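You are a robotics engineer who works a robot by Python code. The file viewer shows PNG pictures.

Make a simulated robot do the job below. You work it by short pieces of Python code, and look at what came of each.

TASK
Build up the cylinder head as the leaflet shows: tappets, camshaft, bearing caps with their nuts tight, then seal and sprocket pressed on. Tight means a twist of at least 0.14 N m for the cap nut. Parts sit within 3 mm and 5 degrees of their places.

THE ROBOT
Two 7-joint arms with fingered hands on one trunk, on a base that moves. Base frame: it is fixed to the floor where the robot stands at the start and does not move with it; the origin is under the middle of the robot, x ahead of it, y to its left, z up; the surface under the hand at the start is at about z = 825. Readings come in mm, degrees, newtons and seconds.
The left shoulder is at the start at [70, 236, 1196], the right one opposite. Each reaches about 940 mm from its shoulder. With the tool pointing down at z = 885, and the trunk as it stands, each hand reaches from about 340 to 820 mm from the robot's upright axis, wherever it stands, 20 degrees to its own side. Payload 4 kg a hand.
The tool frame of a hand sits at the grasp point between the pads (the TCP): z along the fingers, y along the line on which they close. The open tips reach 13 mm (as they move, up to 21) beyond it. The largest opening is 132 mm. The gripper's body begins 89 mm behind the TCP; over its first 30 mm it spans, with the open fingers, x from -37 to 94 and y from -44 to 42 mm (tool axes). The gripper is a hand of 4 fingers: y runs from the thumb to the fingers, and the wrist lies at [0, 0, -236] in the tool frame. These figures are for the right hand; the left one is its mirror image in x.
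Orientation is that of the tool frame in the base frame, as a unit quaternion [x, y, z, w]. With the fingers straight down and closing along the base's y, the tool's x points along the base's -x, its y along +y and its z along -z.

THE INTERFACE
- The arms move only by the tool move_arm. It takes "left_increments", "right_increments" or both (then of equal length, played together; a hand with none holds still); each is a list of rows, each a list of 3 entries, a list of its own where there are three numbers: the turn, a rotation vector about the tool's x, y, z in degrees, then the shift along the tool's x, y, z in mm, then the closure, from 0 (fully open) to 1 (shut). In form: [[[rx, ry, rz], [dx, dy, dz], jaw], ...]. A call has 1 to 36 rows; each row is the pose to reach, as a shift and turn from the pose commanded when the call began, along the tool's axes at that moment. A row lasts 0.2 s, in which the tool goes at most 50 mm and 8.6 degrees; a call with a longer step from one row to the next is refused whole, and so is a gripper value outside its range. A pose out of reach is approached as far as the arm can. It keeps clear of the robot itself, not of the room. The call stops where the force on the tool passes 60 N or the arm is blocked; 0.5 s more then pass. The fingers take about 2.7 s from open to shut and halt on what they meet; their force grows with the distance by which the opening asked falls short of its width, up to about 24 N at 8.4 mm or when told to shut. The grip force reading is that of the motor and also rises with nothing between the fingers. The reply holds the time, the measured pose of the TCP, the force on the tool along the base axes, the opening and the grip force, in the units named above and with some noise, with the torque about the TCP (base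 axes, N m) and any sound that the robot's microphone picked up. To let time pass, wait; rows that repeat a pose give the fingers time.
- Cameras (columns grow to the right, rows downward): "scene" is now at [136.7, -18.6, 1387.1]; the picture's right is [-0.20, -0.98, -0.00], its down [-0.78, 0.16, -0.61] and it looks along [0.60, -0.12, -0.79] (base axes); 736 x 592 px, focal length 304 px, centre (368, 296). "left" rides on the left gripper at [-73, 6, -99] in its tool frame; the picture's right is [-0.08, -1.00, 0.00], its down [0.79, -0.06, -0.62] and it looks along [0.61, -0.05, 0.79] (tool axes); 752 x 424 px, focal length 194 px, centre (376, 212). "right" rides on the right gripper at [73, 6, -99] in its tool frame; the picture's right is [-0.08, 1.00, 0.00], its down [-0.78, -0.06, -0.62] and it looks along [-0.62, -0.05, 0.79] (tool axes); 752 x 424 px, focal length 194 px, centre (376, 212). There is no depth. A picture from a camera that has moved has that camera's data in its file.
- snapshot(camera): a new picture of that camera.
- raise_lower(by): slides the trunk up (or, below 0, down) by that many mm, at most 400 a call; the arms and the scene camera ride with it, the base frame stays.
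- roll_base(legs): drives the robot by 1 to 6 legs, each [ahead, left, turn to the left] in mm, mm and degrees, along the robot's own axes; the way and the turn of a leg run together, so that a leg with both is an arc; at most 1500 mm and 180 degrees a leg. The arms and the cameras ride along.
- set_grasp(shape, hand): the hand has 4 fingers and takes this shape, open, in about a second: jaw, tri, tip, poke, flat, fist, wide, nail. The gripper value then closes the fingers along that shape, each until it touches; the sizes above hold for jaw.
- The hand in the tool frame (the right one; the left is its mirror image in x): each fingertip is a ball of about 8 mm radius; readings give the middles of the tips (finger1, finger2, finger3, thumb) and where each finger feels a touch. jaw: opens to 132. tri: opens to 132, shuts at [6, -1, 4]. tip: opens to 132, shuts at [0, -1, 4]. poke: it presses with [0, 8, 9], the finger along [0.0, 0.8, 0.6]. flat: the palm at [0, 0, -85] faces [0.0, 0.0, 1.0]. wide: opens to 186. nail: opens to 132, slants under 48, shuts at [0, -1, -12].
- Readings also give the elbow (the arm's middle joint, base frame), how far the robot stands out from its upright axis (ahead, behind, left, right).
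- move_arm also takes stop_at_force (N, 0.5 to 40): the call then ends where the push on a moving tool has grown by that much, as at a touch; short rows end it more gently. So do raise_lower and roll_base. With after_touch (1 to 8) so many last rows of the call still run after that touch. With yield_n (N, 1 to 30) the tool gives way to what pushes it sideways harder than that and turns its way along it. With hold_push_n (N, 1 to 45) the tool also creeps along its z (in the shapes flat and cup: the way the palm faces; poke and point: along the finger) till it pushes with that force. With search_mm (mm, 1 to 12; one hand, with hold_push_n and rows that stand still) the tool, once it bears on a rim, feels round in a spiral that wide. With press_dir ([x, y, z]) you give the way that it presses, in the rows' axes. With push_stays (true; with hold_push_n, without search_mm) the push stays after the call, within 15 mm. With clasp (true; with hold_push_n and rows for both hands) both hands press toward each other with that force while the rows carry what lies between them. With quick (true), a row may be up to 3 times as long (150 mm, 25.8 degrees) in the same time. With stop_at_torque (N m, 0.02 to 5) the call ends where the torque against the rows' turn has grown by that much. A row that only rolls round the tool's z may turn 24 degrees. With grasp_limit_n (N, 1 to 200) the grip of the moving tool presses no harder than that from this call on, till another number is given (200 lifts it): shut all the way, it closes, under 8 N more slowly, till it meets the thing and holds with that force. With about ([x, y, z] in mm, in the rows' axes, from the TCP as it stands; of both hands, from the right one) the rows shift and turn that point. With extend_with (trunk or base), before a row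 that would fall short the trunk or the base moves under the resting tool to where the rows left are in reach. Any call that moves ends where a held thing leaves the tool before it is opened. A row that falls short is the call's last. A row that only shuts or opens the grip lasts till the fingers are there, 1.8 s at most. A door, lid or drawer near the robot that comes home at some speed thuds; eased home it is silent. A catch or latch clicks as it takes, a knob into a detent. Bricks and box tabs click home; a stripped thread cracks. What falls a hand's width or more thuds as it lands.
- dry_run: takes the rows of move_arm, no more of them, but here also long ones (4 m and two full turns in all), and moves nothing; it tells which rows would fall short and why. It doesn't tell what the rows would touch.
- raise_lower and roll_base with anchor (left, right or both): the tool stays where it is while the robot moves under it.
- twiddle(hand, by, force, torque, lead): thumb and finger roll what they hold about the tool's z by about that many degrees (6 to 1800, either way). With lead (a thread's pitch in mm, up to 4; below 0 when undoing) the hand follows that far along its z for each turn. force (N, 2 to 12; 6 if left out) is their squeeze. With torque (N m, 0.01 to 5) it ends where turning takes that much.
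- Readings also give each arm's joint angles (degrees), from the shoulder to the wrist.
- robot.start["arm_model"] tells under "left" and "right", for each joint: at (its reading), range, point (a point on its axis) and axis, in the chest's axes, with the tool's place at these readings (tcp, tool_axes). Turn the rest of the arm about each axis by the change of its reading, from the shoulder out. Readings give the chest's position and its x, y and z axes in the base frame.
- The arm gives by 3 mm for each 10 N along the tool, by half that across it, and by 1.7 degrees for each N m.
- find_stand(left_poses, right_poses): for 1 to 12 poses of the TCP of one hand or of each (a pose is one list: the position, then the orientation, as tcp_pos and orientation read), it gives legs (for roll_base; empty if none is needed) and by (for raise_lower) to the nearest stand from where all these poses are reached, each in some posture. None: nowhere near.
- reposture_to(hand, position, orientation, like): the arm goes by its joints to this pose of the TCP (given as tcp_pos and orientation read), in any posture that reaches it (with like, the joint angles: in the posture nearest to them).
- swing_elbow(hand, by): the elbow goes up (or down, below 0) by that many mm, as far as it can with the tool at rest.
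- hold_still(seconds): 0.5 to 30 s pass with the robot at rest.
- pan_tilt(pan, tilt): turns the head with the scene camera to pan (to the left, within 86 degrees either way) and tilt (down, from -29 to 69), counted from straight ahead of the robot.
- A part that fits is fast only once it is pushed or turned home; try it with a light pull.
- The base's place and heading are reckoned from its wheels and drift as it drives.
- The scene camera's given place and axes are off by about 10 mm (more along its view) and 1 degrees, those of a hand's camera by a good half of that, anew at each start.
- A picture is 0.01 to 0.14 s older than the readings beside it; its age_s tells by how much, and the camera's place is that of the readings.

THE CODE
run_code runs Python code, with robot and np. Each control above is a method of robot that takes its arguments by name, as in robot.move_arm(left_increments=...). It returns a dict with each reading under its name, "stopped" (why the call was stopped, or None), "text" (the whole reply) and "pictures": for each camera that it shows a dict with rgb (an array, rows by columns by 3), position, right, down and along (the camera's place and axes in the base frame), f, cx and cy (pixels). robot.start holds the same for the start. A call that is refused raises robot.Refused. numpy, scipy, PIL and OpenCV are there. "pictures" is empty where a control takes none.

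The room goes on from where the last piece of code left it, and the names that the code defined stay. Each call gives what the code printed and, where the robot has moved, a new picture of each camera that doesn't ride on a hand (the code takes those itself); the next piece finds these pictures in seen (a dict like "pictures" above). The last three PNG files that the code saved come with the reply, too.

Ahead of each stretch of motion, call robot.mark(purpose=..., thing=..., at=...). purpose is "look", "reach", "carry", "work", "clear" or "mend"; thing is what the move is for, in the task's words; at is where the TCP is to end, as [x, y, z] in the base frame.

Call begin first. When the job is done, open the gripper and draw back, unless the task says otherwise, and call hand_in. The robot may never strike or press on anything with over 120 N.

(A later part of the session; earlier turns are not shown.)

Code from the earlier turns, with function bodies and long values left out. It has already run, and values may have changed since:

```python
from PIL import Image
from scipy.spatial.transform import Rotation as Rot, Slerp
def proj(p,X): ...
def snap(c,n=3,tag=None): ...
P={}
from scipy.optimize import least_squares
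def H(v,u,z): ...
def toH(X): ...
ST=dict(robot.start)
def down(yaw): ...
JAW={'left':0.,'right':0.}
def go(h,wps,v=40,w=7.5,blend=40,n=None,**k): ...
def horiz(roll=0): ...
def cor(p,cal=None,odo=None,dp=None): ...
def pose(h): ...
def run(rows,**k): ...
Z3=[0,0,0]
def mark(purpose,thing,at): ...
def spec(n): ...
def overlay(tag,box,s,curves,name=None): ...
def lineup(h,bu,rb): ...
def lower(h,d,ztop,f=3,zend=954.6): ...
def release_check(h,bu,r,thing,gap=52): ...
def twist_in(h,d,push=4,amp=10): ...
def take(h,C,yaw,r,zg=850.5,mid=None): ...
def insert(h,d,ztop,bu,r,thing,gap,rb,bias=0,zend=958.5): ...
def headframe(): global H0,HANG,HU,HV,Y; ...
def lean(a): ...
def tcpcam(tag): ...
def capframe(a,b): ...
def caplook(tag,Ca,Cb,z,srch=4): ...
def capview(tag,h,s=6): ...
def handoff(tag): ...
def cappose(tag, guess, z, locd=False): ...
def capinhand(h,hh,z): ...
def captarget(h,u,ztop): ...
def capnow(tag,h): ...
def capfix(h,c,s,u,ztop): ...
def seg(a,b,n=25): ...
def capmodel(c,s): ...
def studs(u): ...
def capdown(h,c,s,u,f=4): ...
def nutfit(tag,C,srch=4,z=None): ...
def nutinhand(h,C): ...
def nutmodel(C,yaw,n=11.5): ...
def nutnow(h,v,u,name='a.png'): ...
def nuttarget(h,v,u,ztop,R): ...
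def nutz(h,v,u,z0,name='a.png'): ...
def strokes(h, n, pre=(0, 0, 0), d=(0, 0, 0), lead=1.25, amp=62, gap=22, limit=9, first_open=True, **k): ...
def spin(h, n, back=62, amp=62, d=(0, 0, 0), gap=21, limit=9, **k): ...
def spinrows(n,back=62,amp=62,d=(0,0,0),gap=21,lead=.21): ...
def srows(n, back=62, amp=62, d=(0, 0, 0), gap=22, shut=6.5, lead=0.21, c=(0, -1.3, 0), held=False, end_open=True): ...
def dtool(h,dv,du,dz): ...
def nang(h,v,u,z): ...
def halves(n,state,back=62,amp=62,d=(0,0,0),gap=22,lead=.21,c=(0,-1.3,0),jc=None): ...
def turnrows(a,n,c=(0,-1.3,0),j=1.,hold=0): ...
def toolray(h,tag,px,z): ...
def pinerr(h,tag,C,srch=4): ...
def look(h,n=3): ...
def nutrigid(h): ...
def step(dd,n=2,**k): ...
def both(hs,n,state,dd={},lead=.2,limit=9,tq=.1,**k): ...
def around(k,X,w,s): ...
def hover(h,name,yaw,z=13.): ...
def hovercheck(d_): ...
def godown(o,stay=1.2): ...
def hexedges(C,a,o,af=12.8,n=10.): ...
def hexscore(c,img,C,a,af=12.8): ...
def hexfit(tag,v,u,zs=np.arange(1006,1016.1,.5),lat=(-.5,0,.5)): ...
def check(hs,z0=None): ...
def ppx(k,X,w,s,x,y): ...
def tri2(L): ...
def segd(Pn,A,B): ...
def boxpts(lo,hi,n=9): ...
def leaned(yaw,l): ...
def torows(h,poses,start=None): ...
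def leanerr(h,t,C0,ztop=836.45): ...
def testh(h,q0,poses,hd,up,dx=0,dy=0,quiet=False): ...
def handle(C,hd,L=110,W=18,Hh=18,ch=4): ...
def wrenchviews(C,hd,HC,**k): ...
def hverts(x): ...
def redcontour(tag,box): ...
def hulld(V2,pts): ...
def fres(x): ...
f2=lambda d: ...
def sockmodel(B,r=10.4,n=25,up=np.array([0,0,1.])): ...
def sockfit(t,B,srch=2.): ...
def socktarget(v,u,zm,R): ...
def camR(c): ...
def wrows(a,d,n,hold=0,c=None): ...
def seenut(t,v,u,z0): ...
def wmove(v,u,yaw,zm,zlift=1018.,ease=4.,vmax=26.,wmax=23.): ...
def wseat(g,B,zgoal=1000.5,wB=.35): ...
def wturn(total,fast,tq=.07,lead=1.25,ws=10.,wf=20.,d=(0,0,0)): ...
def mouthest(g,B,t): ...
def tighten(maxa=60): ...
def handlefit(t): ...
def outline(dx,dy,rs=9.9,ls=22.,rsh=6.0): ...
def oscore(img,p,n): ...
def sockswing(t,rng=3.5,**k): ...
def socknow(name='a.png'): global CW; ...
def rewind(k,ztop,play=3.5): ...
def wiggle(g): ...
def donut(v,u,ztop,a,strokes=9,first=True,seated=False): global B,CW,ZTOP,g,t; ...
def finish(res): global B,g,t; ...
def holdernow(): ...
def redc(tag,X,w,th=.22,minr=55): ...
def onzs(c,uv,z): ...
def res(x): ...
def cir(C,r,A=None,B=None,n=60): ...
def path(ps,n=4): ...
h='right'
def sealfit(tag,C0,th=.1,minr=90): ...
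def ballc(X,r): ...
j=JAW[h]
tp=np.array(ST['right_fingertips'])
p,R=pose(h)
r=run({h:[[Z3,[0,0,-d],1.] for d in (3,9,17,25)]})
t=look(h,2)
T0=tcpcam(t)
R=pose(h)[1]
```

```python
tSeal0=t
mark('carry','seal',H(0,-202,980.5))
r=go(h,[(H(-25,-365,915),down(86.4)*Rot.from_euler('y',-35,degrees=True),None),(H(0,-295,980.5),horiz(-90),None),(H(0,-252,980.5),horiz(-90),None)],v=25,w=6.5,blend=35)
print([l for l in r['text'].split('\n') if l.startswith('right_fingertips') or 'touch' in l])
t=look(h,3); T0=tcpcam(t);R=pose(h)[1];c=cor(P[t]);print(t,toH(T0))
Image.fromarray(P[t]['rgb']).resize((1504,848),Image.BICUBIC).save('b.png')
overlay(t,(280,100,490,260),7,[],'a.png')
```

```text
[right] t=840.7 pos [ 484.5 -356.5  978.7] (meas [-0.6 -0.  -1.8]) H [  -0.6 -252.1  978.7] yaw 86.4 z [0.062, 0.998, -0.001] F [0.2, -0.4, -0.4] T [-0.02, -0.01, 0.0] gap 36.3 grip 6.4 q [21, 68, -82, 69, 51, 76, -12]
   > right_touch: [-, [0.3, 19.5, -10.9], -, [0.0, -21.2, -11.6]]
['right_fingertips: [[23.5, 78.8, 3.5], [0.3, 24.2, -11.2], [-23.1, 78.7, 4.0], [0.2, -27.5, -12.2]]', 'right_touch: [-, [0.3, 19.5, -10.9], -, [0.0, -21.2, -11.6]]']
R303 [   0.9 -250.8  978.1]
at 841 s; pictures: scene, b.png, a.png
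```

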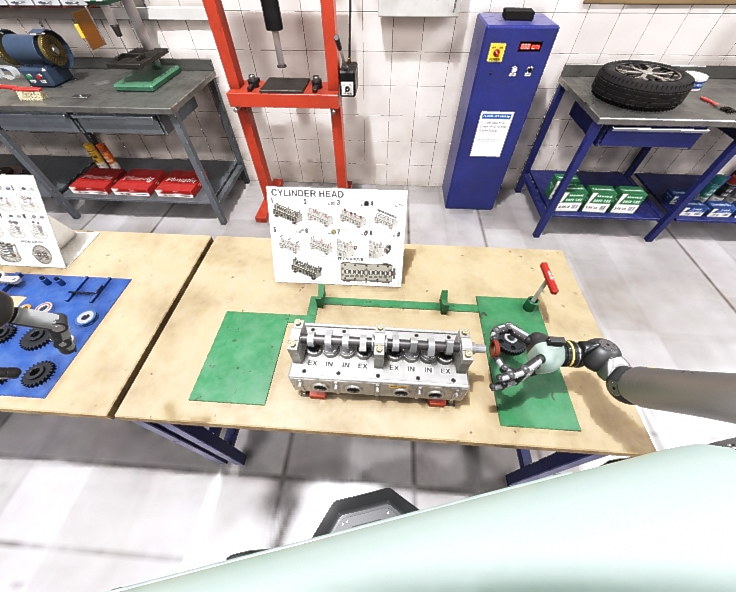

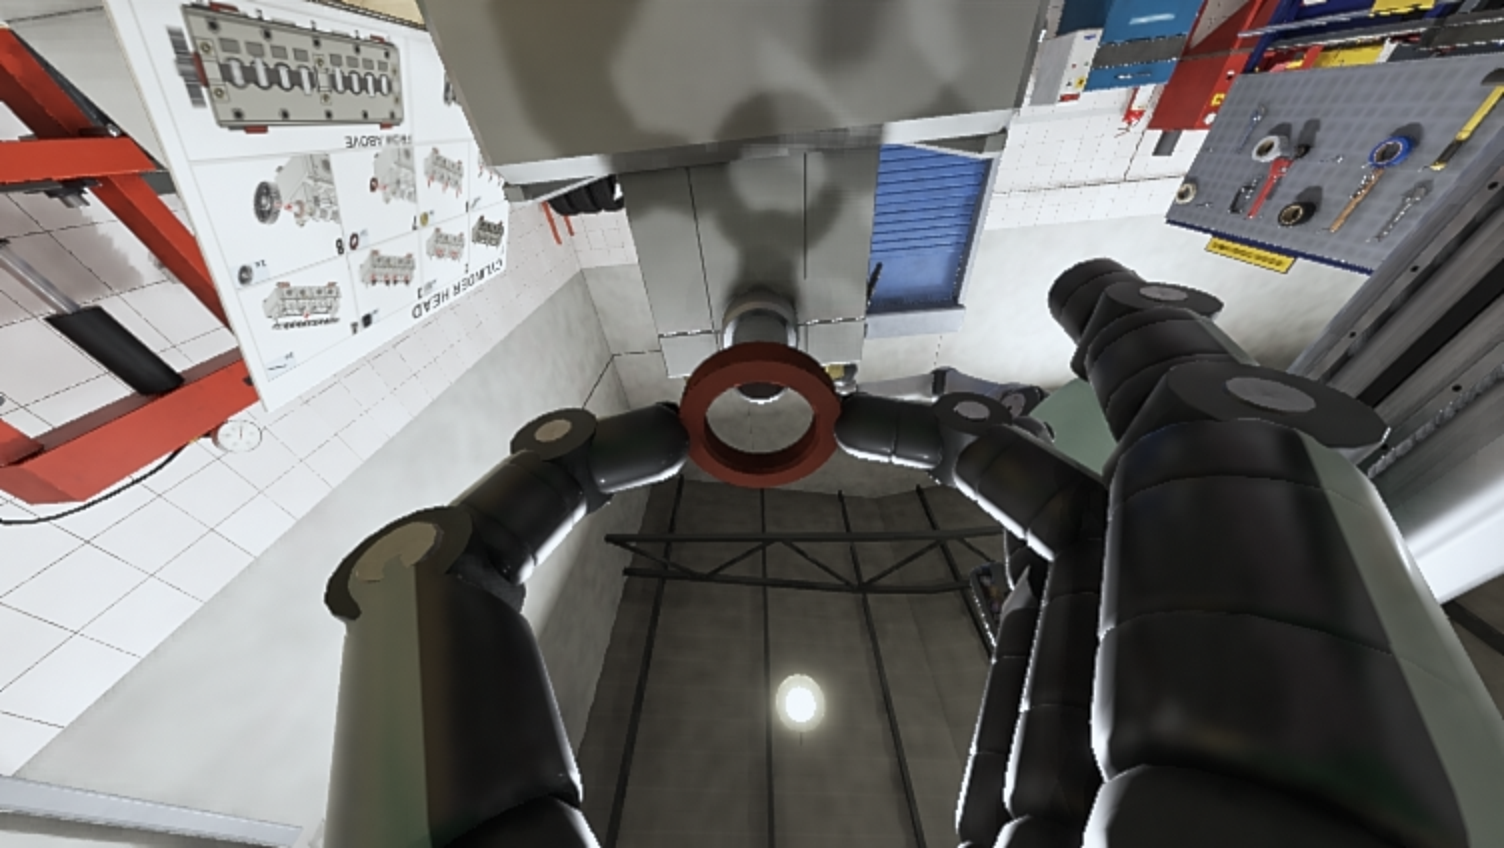

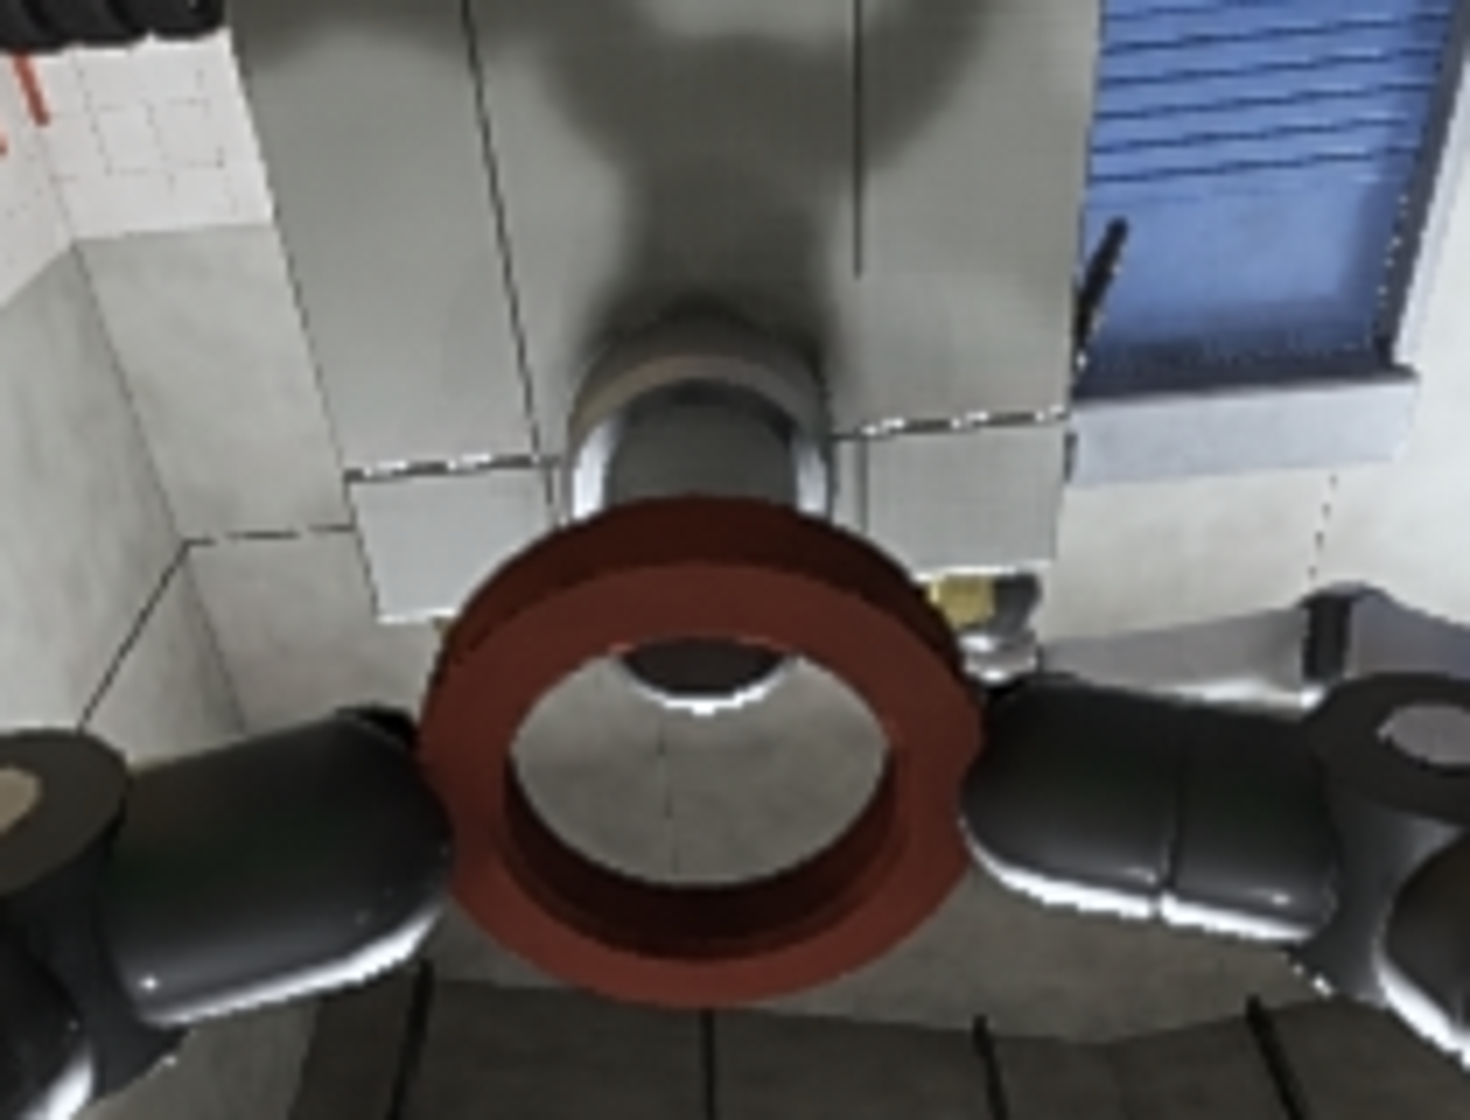

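```python
from scipy.ndimage import map_coordinates,gaussian_filter
UP=np.array([0,0,1.])
def samp2(im,uv):
    return np.stack([map_coordinates(im[...,k],[uv[...,1].ravel(),uv[...,0].ravel()],order=1,mode='nearest').reshape(uv.shape[:-1]) for k in range(3)],-1)
def edgefit(tag,model,x0,sig,srch=(3,2,1.2),cam=None,quiet=False):
    c=cam or cor(P[tag]);im=np.sqrt(P[tag]['rgb'].astype(float));x=np.array(x0,float);x0=x.copy()
    for sr in srch:
        cs=model(x);uv=np.concatenate([proj(c,a) for a in cs]);tn=np.concatenate([np.gradient(proj(c,a),axis=0) for a in cs]);tn/=np.linalg.norm(tn,axis=1)[:,None]+1e-9
        n=np.stack([-tn[:,1],tn[:,0]],1);ss=np.arange(-sr,sr+.01,.1)
        X=uv[:,None]+n[:,None]*ss[None,:,None]
        g=np.linalg.norm(samp2(im,X+n[:,None]*.7)-samp2(im,X-n[:,None]*.7),axis=-1)
        m=g.max(1);w=np.clip(g-.7*m[:,None],0,None)+1e-9;o=(w*ss).sum(1)/w.sum(1)
        ok=(g.argmax(1)>0)&(g.argmax(1)<len(ss)-1)&(m>.4)
        tg=uv+n*o[:,None];wt=np.minimum(m,1.5)/1.5*ok
        f=lambda y:np.concatenate([((np.concatenate([proj(c,a) for a in model(y)])-tg)*n).sum(1)*wt/.3,(y-x0)/np.array(sig)])
        s=least_squares(f,x,loss='soft_l1');x=s.x
    if not quiet: print('fit',np.round(x,2).tolist(),'rms px',round(float(np.sqrt(np.mean((s.fun[:-len(x)][ok]*.3)**2))),2),'n',ok.sum(),'/',len(ok))
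    return x
def arc(C,A,B,r,a0,a1,n=None):
    th=np.radians(np.linspace(a0,a1,n or max(4,int(abs(a1-a0)/6))));return C+r*(np.cos(th)[:,None]*A+np.sin(th)[:,None]*B)
def axes(a,b):
    # a: tilt of the normal (+u) toward +v, b: toward +z
    N=HU+np.tan(np.radians(a))*HV+np.tan(np.radians(b))*UP;N/=np.linalg.norm(N);A=np.cross(N,UP);A/=np.linalg.norm(A);A=A if A@HV>0 else -A;B=np.cross(A,N);B=B if B[2]>0 else -B
    return N,A,B
def sealm(x):
    v,u,z,a,b,ro,ri,th=x;N,A,B=axes(a,b);C=H(v,u,z);Cb=C-N*th/2;Cf=C+N*th/2
    return [arc(Cb,A,B,ro,25,155),arc(Cb,A,B,ro,215,325),arc(Cf,A,B,ro,210,330),arc(Cb+N*.8,A,B,ri,205,335),arc(Cf-N*.8,A,B,ri,25,155)]
xs=edgefit(t,sealm,[1.5,-259.5,979.3,0,0,20.9,14.2,8],[5,5,5,10,10,.05,.3,.5])
def nosem(x):
    v,u,z=x;C=lambda uu:H(v,u+uu,z)
    L=lambda a,b,n=10:np.array([H(*(np.array(a)+(np.array(b)-np.array(a))*s+[v,u,z-980.5])) for s in np.linspace(0,1,n)])
    return [arc(C(-239),HV,UP,10,50,130),arc(C(-215),HV,UP,14,200,340),L([39.5,-202.4,945],[39.5,-202.4,978]),L([-39.5,-202.4,945],[-39.5,-202.4,978]),L([20,-202.4,980.5],[38,-202.4,980.5]),L([-20,-202.4,980.5],[-38,-202.4,980.5])]
overlay(t,(280,100,490,260),7,sealm(xs)+nosem([0,0,980.5]),'a.png')
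```

```text
fit [1.51, -260.19, 979.8, -0.37, -1.21, 20.89, 14.68, 8.6] rms px 0.27 n 99 / 101
at 841 s; pictures: a.png
```

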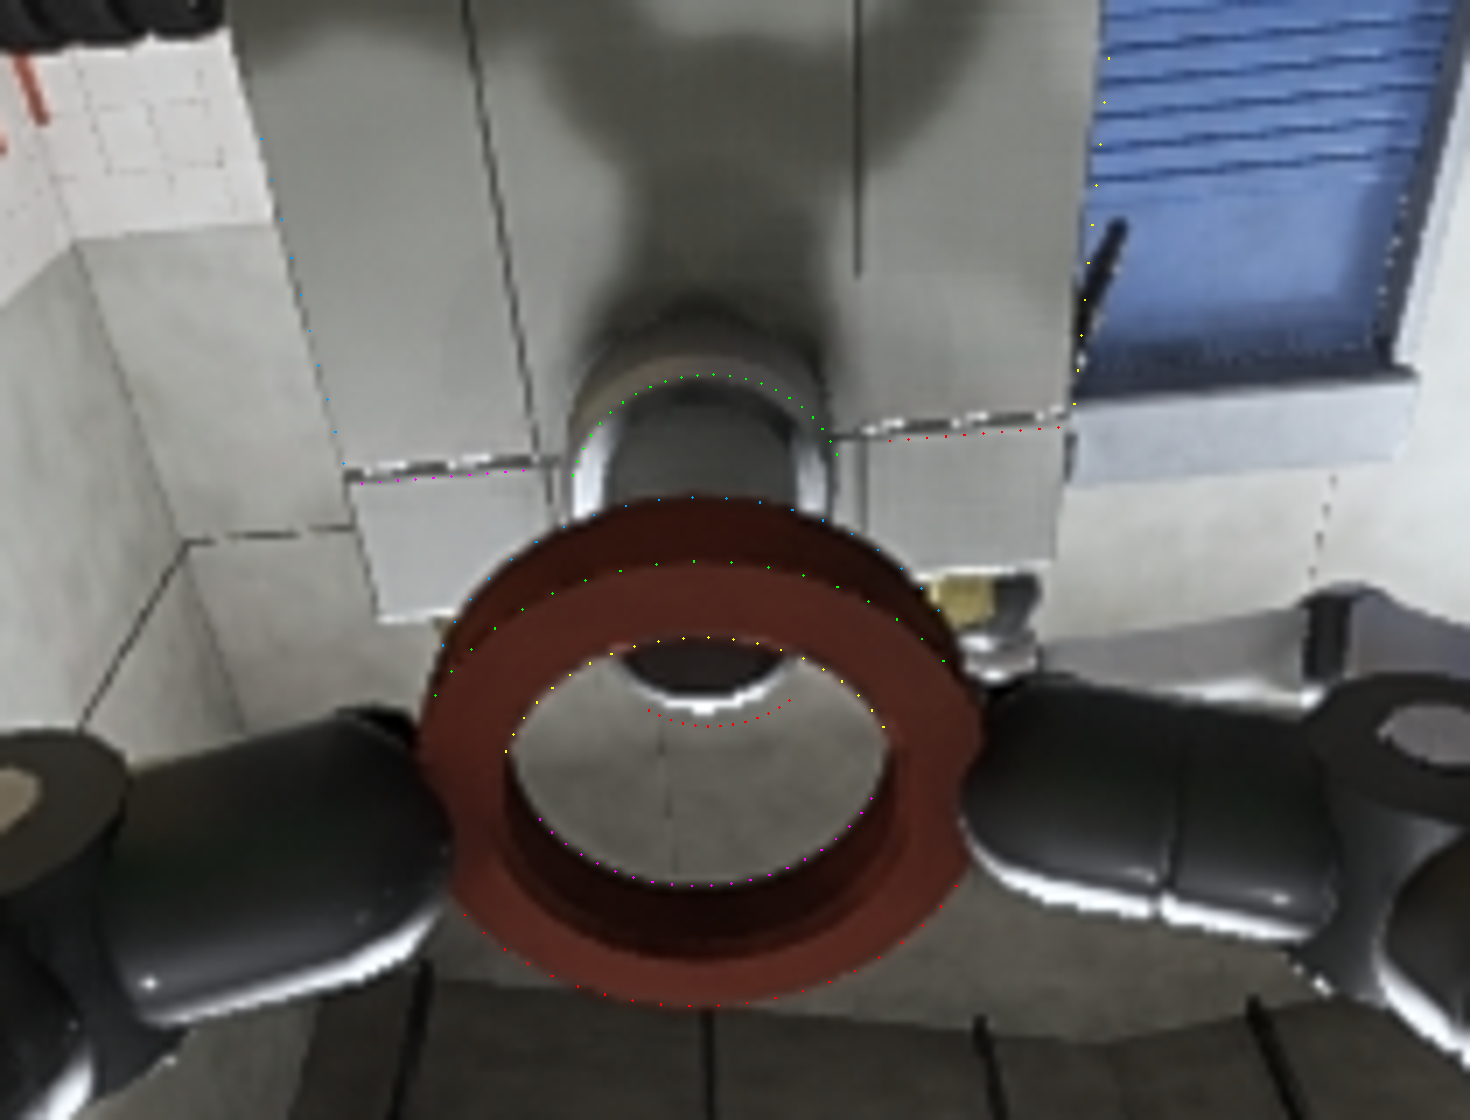

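```python
def nosem2(x):
    v,u,z,ue,uj,w=x;C=lambda uu:H(v,u+uu,z)
    L=lambda a,b,n=10:np.array([H(*(np.array(a)+(np.array(b)-np.array(a))*s+[v,u,z-980.5])) for s in np.linspace(0,1,n)])
    return [arc(C(ue),HV,UP,10,55,125),arc(C(uj),HV,UP,14,205,335),L([w,-202.4,935],[w,-202.4,976],16),L([-w,-202.4,935],[-w,-202.4,976],16),L([20,-202.4,980.5],[37,-202.4,980.5]),L([-20,-202.4,980.5],[-37,-202.4,980.5]),
            L([14.1,-206,979],[14.1,-214,979],5),L([-14.1,-206,979],[-14.1,-214,979],5)]
xn=edgefit(t,nosem2,[.4,0,979.8,-238,-215,39.7],[3,3,3,3,3,.15],srch=(2,1.5,1.2))
overlay(t,(315,100,450,210),11,nosem2(xn),'a.png')
ps=snap('scene',4,'sS1');im=Image.fromarray(ps['rgb']).crop((440,310,560,400)).resize((1200,900),Image.BICUBIC);im.save('b.png')
```

```text
fit [1.01, 9.71, 984.16, -238.52, -216.62, 42.07] rms px 0.32 n 91 / 94
at 841 s; pictures: a.png, b.png
```

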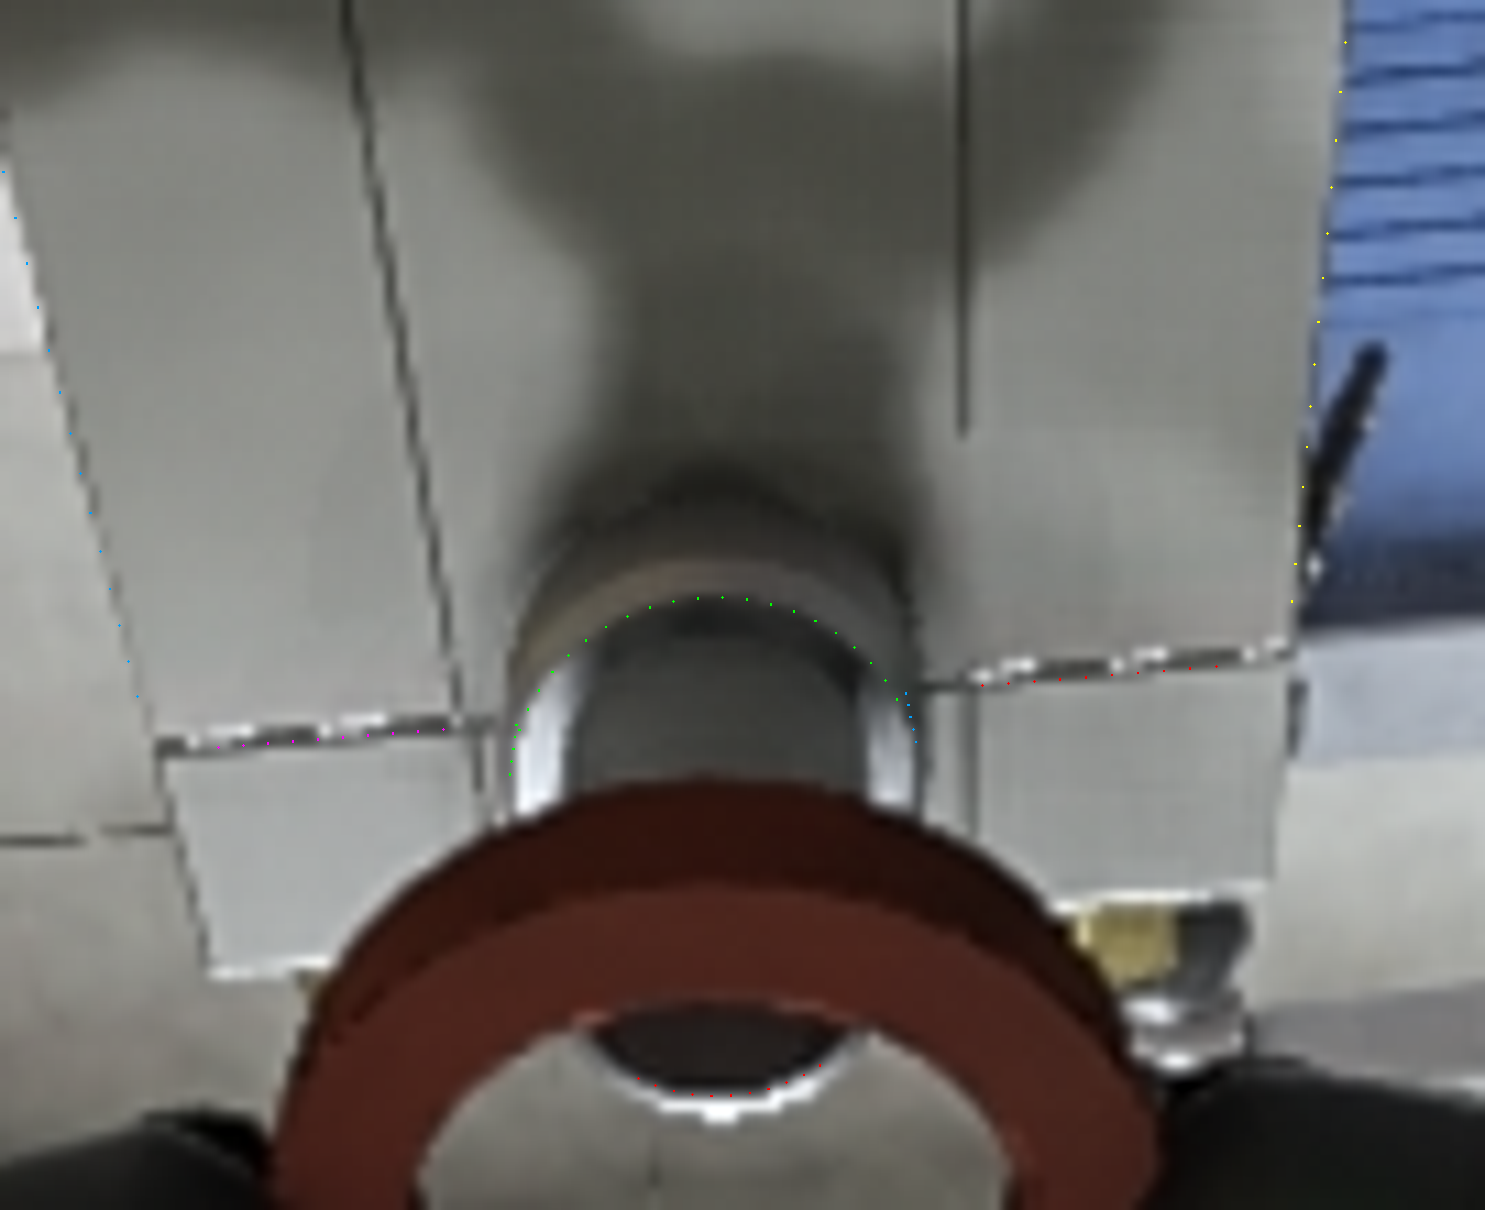

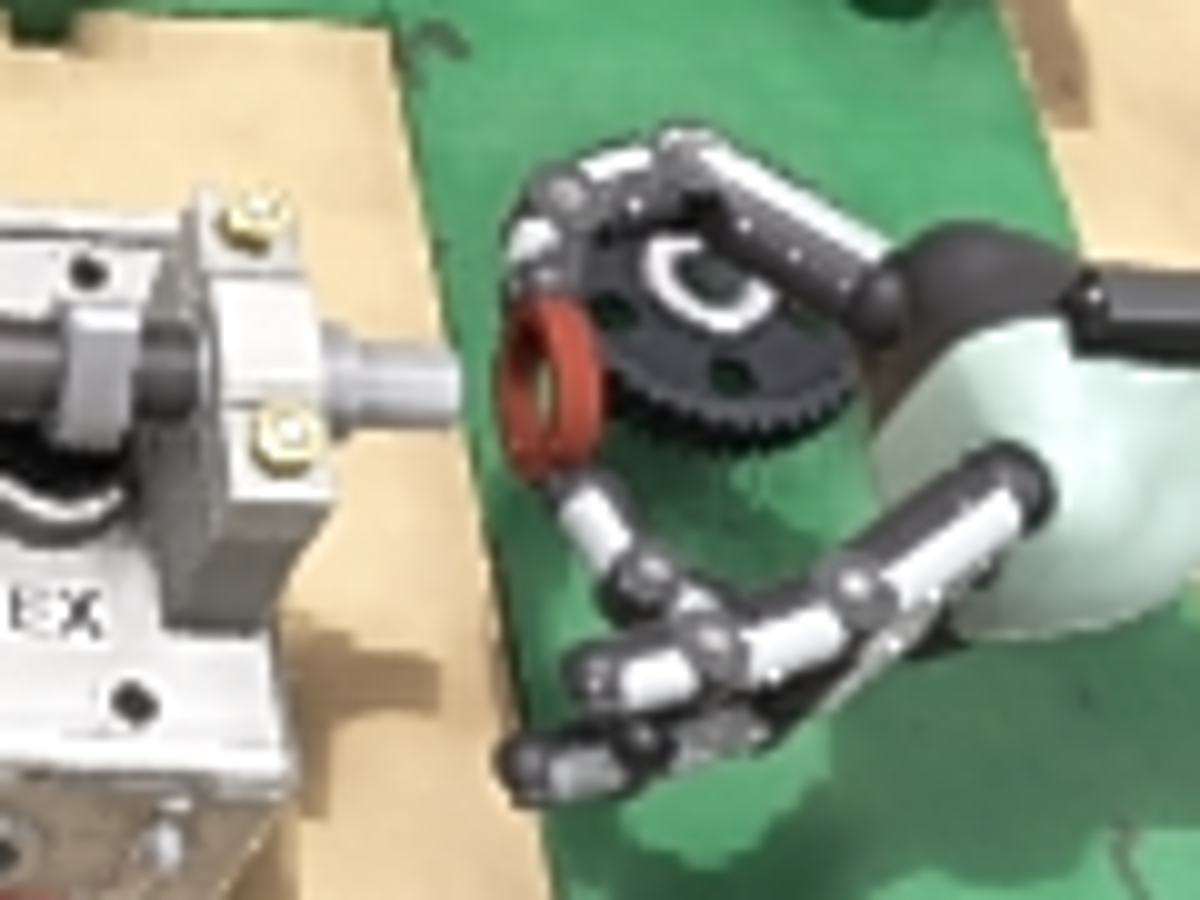

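```python
p,R=pose(h)
tgt=p+HV*(-.9)+HU*36+UP*(-.4)
r=go(h,[(tgt,horiz(-90),None)],v=9)
t=look(h,3); T0=tcpcam(t);R=pose(h)[1];c=cor(P[t]);print(t,toH(T0))
SO=np.array(xs[:3])-np.array([0.9,-250.8,978.1])
xs=edgefit(t,sealm,np.r_[toH(T0)+SO,0,-1,20.9,14.6,8.5],[5,5,5,10,10,.01,.3,.5])
def towm(x):
    v,u,z=x;w=39.6;C=lambda uu:H(v,u+uu,z)
    L=lambda a,b,n=10:np.array([H(*(np.array(a)+(np.array(b)-np.array(a))*s+[v,u,z-980.5])) for s in np.linspace(0,1,n)])
    return [L([w,-202.4,935],[w,-202.4,968],16),L([-w,-202.4,935],[-w,-202.4,968],16),L([30,-202.4,980.5],[37,-202.4,980.5],4),L([-30,-202.4,980.5],[-37,-202.4,980.5],4),arc(C(-239),HV,UP,9,0,180)]
overlay(t,(300,90,470,260),8,sealm(xs)+towm([0.6,0,979.3]),'a.png')
```

```text
[right] t=842.3 pos [ 487.  -320.5  978.7] (meas [ 1.2 -0.   0.3]) H [  -0.3 -216.   978.7] yaw 86.4 z [0.063, 0.998, -0.002] F [-0.1, 0.2, 0.9] T [0.01, 0.0, -0.01] gap 36.3 grip 6.0 q [28, 68, -92, 75, 46, 70, -18]
   > right_touch: [-, [0.2, 20.2, -10.8], -, [-1.0, -21.3, -10.4]]
R304 [   2.7 -213.6  976.6]
fit [3.33, -222.93, 978.68, -0.29, -0.72, 20.9, 14.65, 8.97] rms px 0.4 n 82 / 101
at 842 s; pictures: scene, a.png
```

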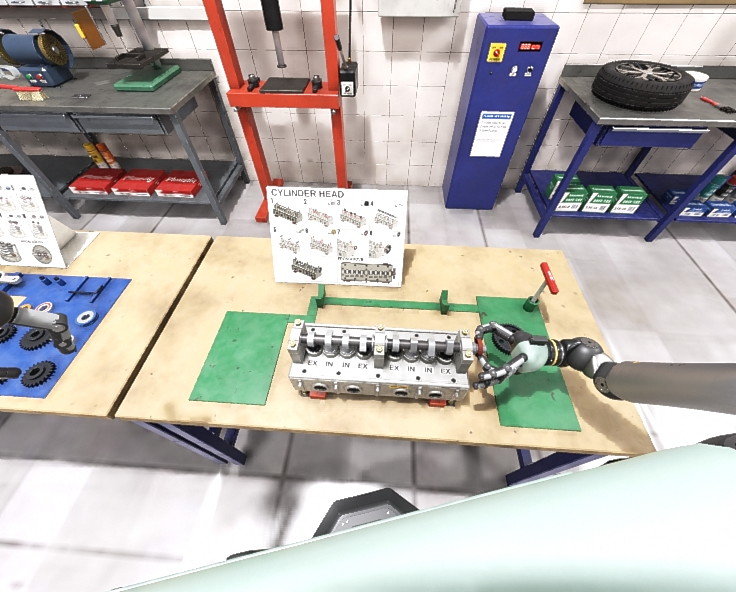

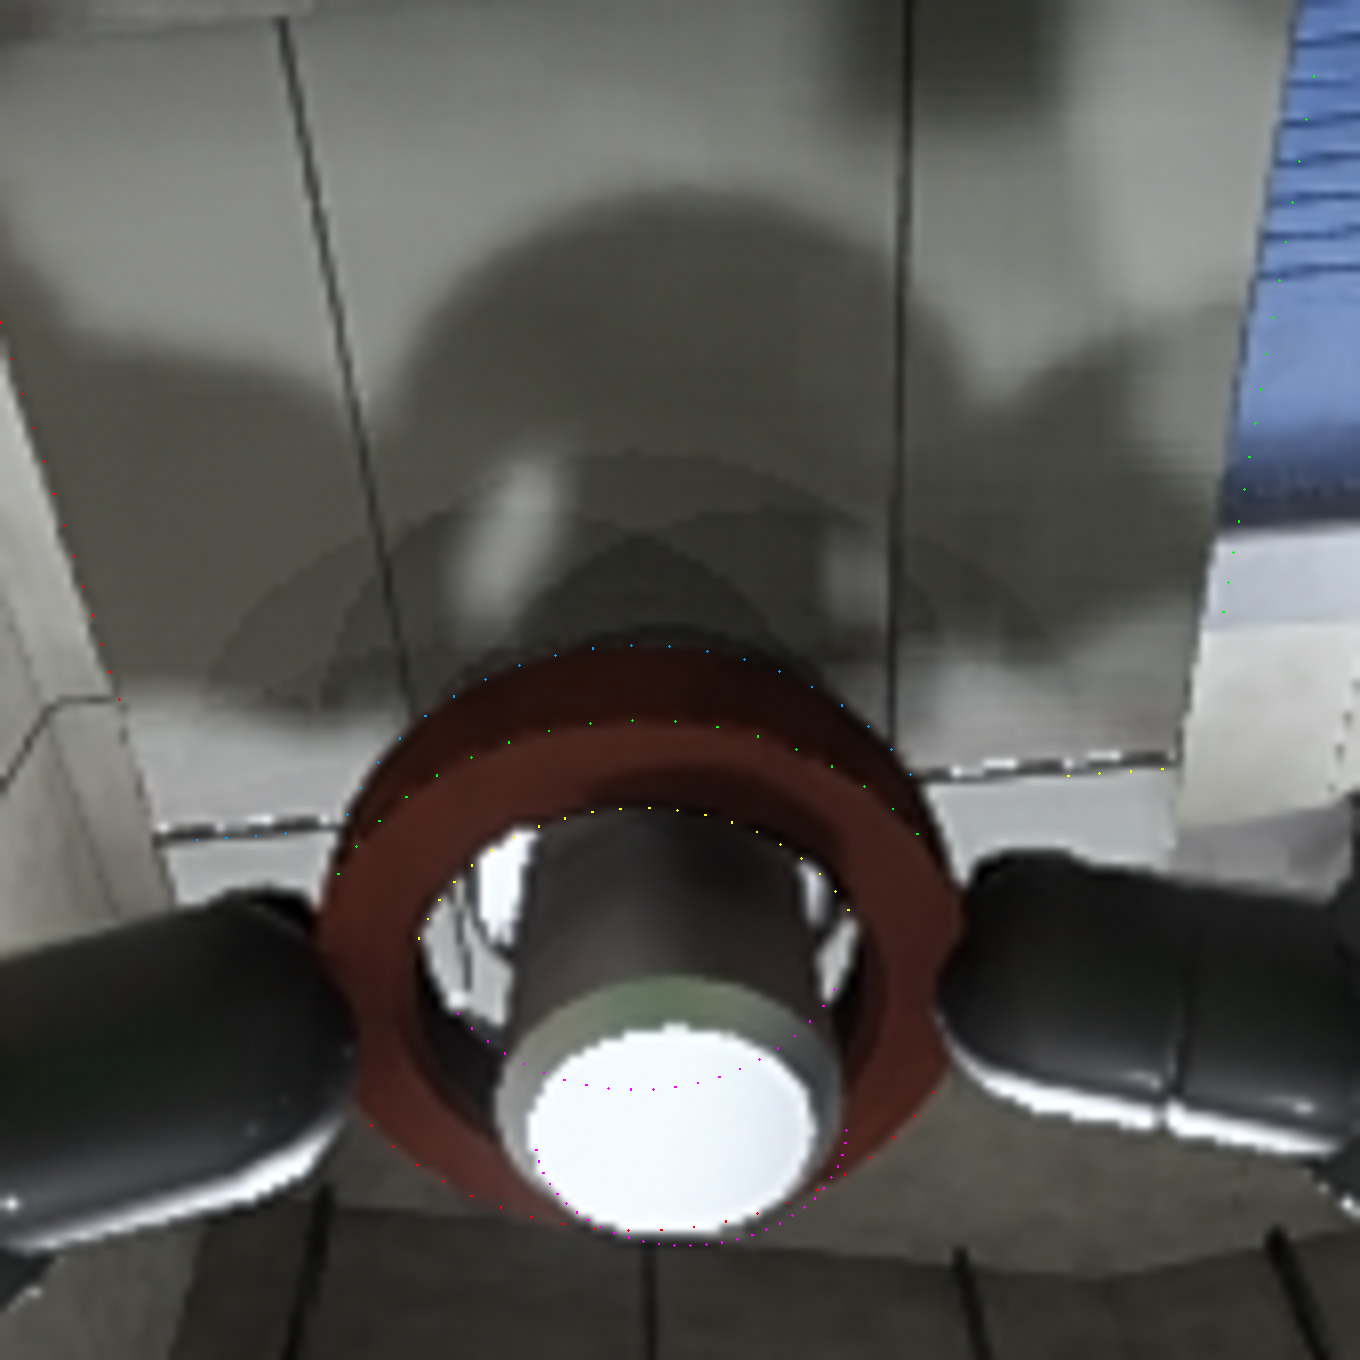

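```python
def nose3(x):
    v,u,z,ue,r1=x;w=39.7;C=lambda uu:H(v,u+uu,z)
    L=lambda a,b,n=10:np.array([H(*(np.array(a)+(np.array(b)-np.array(a))*s+[v,u,z-980.5])) for s in np.linspace(0,1,n)])
    return [L([w,-202.4,935],[w,-202.4,972],16),L([-w,-202.4,935],[-w,-202.4,972],16),L([30,-202.4,980.2],[37,-202.4,980.2],4),L([-30,-202.4,980.2],[-37,-202.4,980.2],4),arc(C(ue),HV,UP,r1,0,354),arc(C(ue+2),HV,UP,10,175,365)]
xn=edgefit(t,nose3,[1.8,0,979.3,-238.8,8.2],[3,3,3,1,.3],srch=(2.5,1.5,1.2))
overlay(t,(300,90,470,260),8,nose3(xn),'a.png')
print('seal - nose',xs[0]-xn[0],xs[1]-xn[1],xs[2]-xn[2])
```

```text
fit [1.66, 1.48, 978.38, -241.09, 8.27] rms px 0.39 n 124 / 130
seal - nose 1.6602270045834084 -224.40582805199043 0.30066678366836186
at 842 s; pictures: a.png
```

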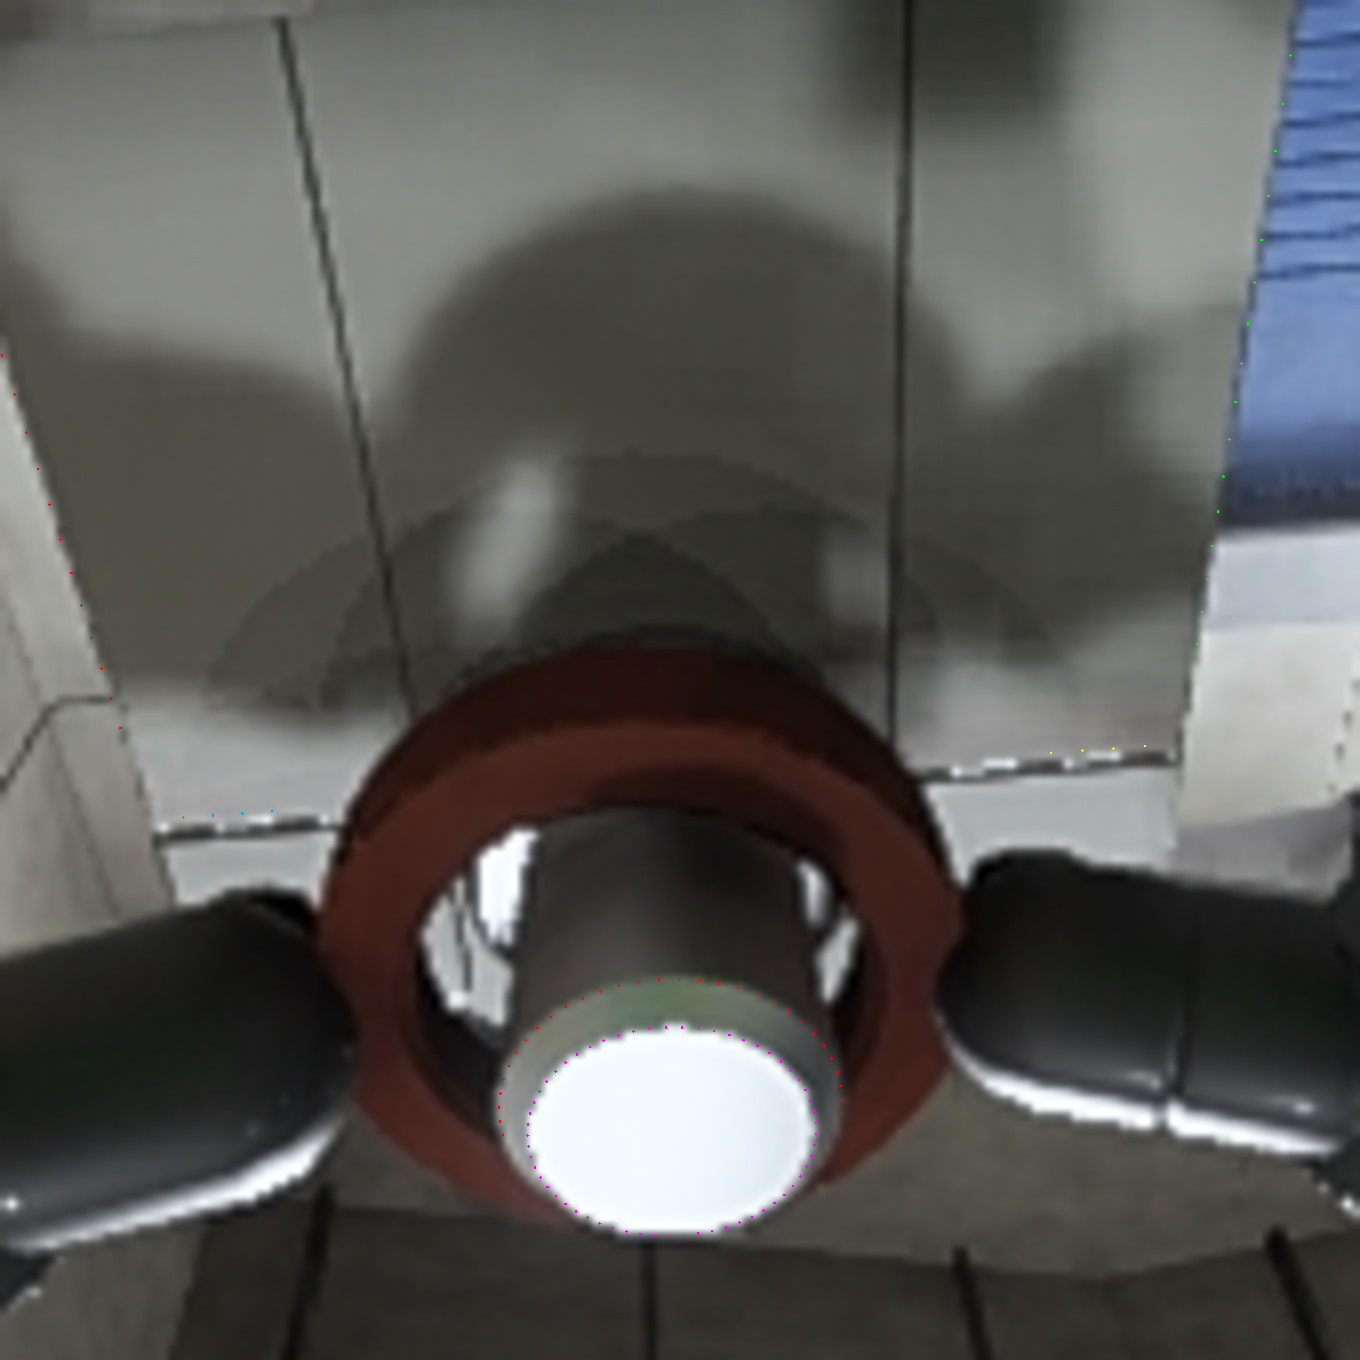

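```python
p,R=pose(h)
mark('work','seal',p+HU*18-HV*1.6)
rows=[[Z3,dtool(h,-1.6,du,.3).tolist(),1.] for du in (1.,3.5,6.5,9.5,12.5,15,17,19)]
r=run({h:rows},stop_at_force=5)
print([l for l in r['text'].split('\n') if l.startswith('right_fingertips') or 'touch' in l or 'sound' in l])
t=look(h,3); T0=tcpcam(t);R=pose(h)[1];c=cor(P[t]);print(t,toH(T0))
xs=edgefit(t,sealm,np.r_[toH(T0)+SO,0,-1,20.9,14.6,8.5],[5,5,5,10,10,.01,.3,.5])
xn=edgefit(t,nose3,[1.,0,979.3,-239.5,8.27],[3,3,3,.3,.1],srch=(2.5,1.5,1.2))
overlay(t,(300,120,470,290),8,sealm(xs)+nose3(xn),'a.png')
print('seal - nose',xs[0]-xn[0],xs[1]-xn[1],xs[2]-xn[2])
```

```text
[right] t=844.3 pos [ 487.2 -302.6  978.4] (meas [ 0.6 -1.2 -0.6]) H [  -1.2 -198.1  978.4] yaw 86.3 z [0.064, 0.998, -0.004] F [0.2, -3.4, -0.7] T [-0.01, -0.03, 0.01] gap 36.8 grip 5.6 q [31, 68, -95, 78, 44, 67, -21]
   > right_touch: [-, [-0.1, 19.7, -11.9], -, [-1.2, -22.1, -11.7]]
   > heard: snap
['right_fingertips: [[23.5, 78.8, 3.5], [-0.3, 25.3, -12.1], [-23.1, 78.7, 4.0], [-0.6, -28.2, -13.1]]', 'right_touch: [-, [-0.1, 19.7, -11.9], -, [-1.2, -22.1, -11.7]]']
R305 [   0.3 -198.1  976.8]
fit [0.94, -209.1, 978.62, 0.04, 0.16, 20.9, 14.27, 8.28] rms px 0.22 n 71 / 101
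fit [0.87, 0.39, 978.36, -241.15, 8.2] rms px 0.3 n 122 / 130
seal - nose 0.062221207719115545 -209.4945690340285 0.26386857374495776
at 844 s; pictures: scene, a.png
```

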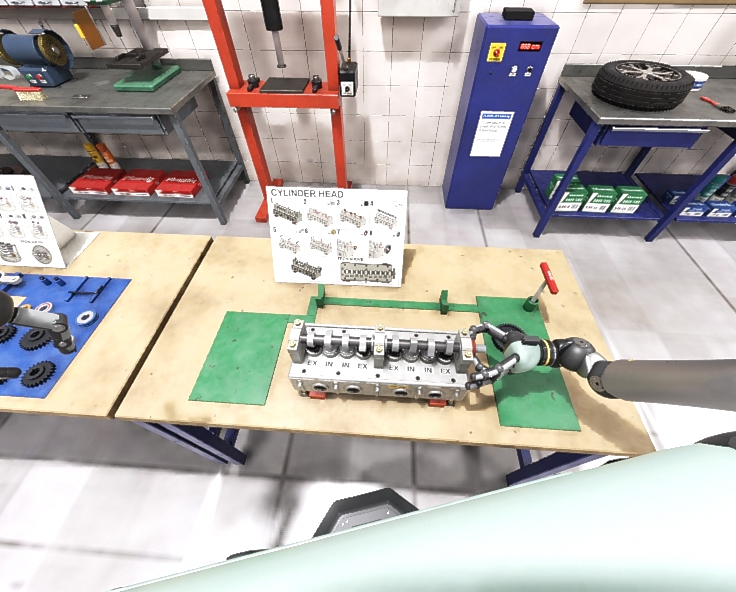

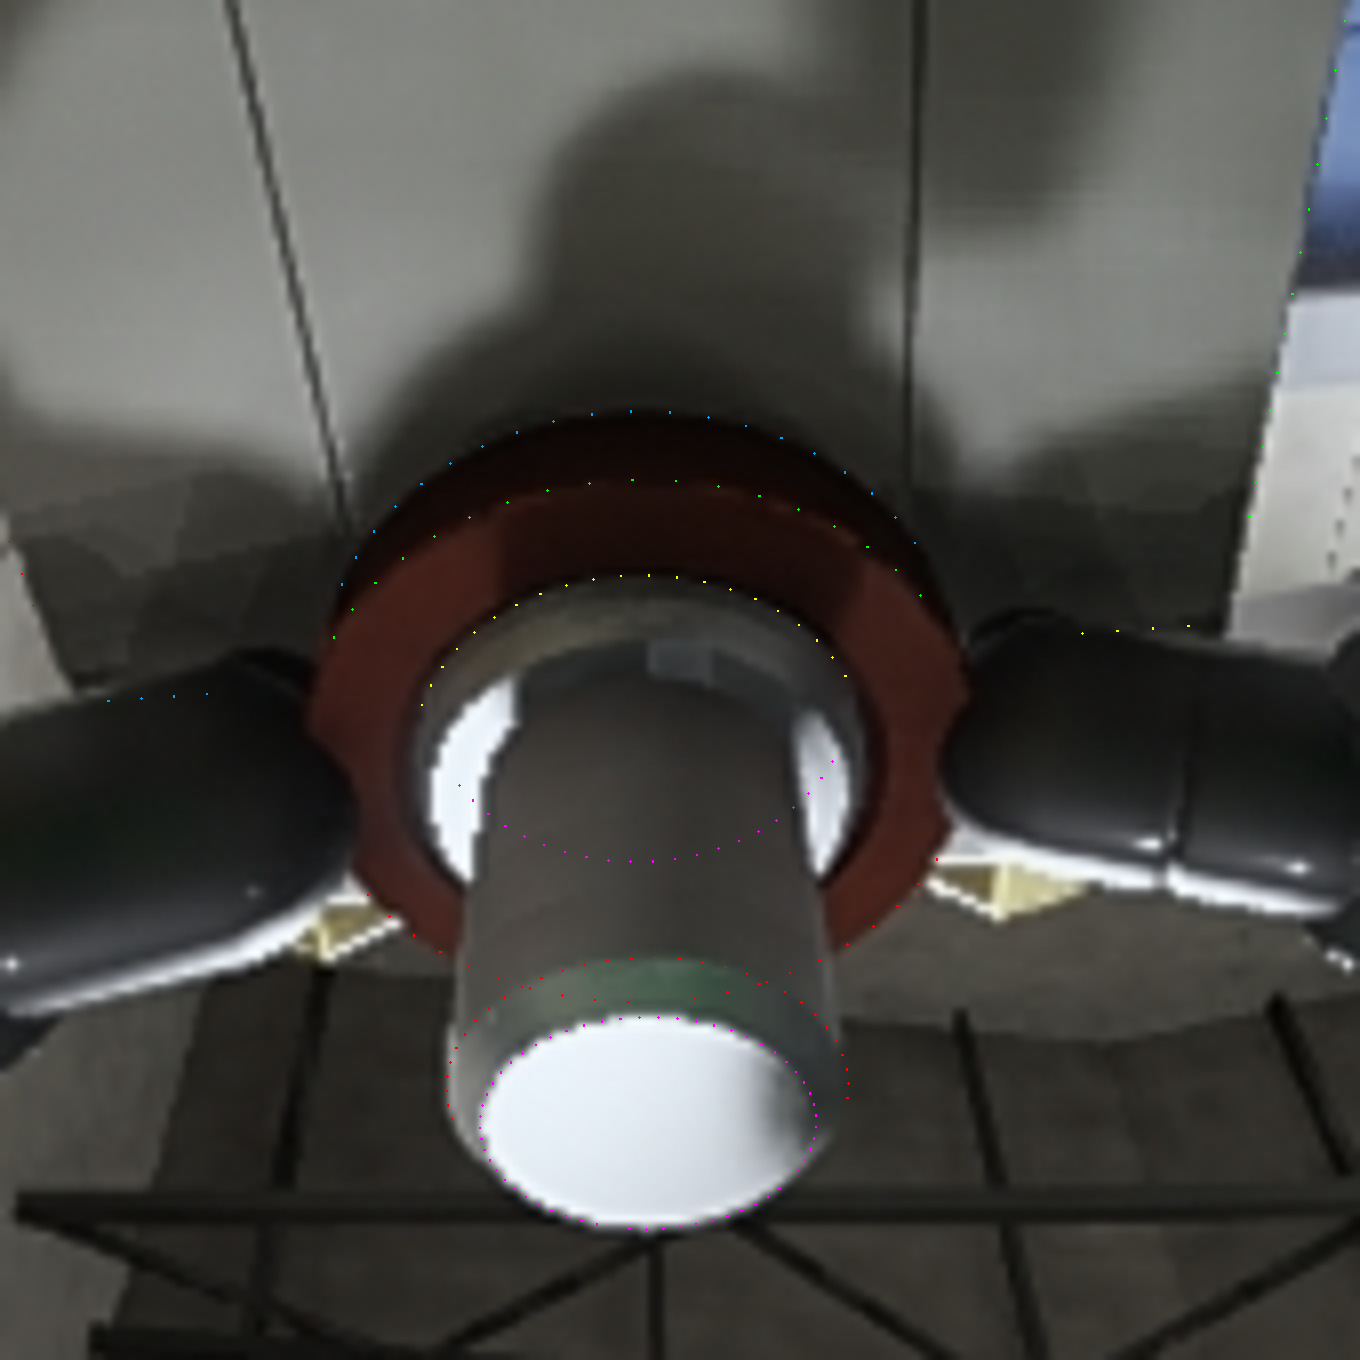

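```python
p0,R=pose(h)
mark('work','seal',p0+HU*2)
r=run({h:[[Z3,Z3,1.]]*6},hold_push_n=12,grasp_limit_n=16)
print([l for l in r['text'].split('\n') if l.startswith('right_fingertips') or 'touch' in l or 'sound' in l])
t=look(h,3); T0=tcpcam(t);R=pose(h)[1];c=cor(P[t]);print(t,toH(T0))
xs=edgefit(t,sealm,np.r_[toH(T0)+[.6,-12,1.8],0,0,20.9,14.3,8.3],[5,5,5,10,10,.01,.3,.5])
xn=edgefit(t,nose3,[1.,0,978.4,-241.1,8.2],[3,3,3,.1,.1],srch=(3,1.5,1.2))
overlay(t,(300,120,470,290),8,sealm(xs)+nose3(xn),'a.png')
print('seal - nose',xs[0]-xn[0],xs[1]-xn[1],xs[2]-xn[2])
ps=snap('scene',4,'sS2');im=Image.fromarray(ps['rgb']).crop((440,310,560,400)).resize((1200,900),Image.BICUBIC);im.save('b.png')
```

```text
[right] t=845.7 pos [ 489.1 -303.1  976.4] (meas [0. 0. 0.]) H [   0.8 -198.5  976.4] yaw 85.9 z [0.071, 0.997, -0.005] F [-2.1, -12.5, 1.9] T [-0.02, -0.01, -0.05] gap 36.1 grip 16.0 q [32, 68, -96, 78, 43, 66, -21]
   > left_mean force: [-0.04, 0.13, 0.18]
   > right_mean force: [-0.62, -9.26, 1.45]
   > right_touch: [-, [-0.8, 20.4, -11.1], -, [-0.1, -22.3, -10.9]]
['right_fingertips: [[22.5, 78.1, 4.0], [-0.3, 25.3, -12.1], [-23.0, 77.6, 3.3], [0.2, -27.0, -13.9]]', 'right_touch: [-, [-0.8, 20.4, -11.1], -, [-0.1, -22.3, -10.9]]']
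R306 [   0.7 -197.2  976.1]
fit [0.34, -209.69, 977.98, 0.42, 0.09, 20.9, 14.24, 8.21] rms px 0.29 n 75 / 101
fit [0.24, -0.04, 977.61, -241.29, 8.18] rms px 0.28 n 120 / 130
seal - nose 0.10245231723690496 -209.65454762752643 0.37306600796262046
at 846 s; pictures: scene, a.png, b.png
```

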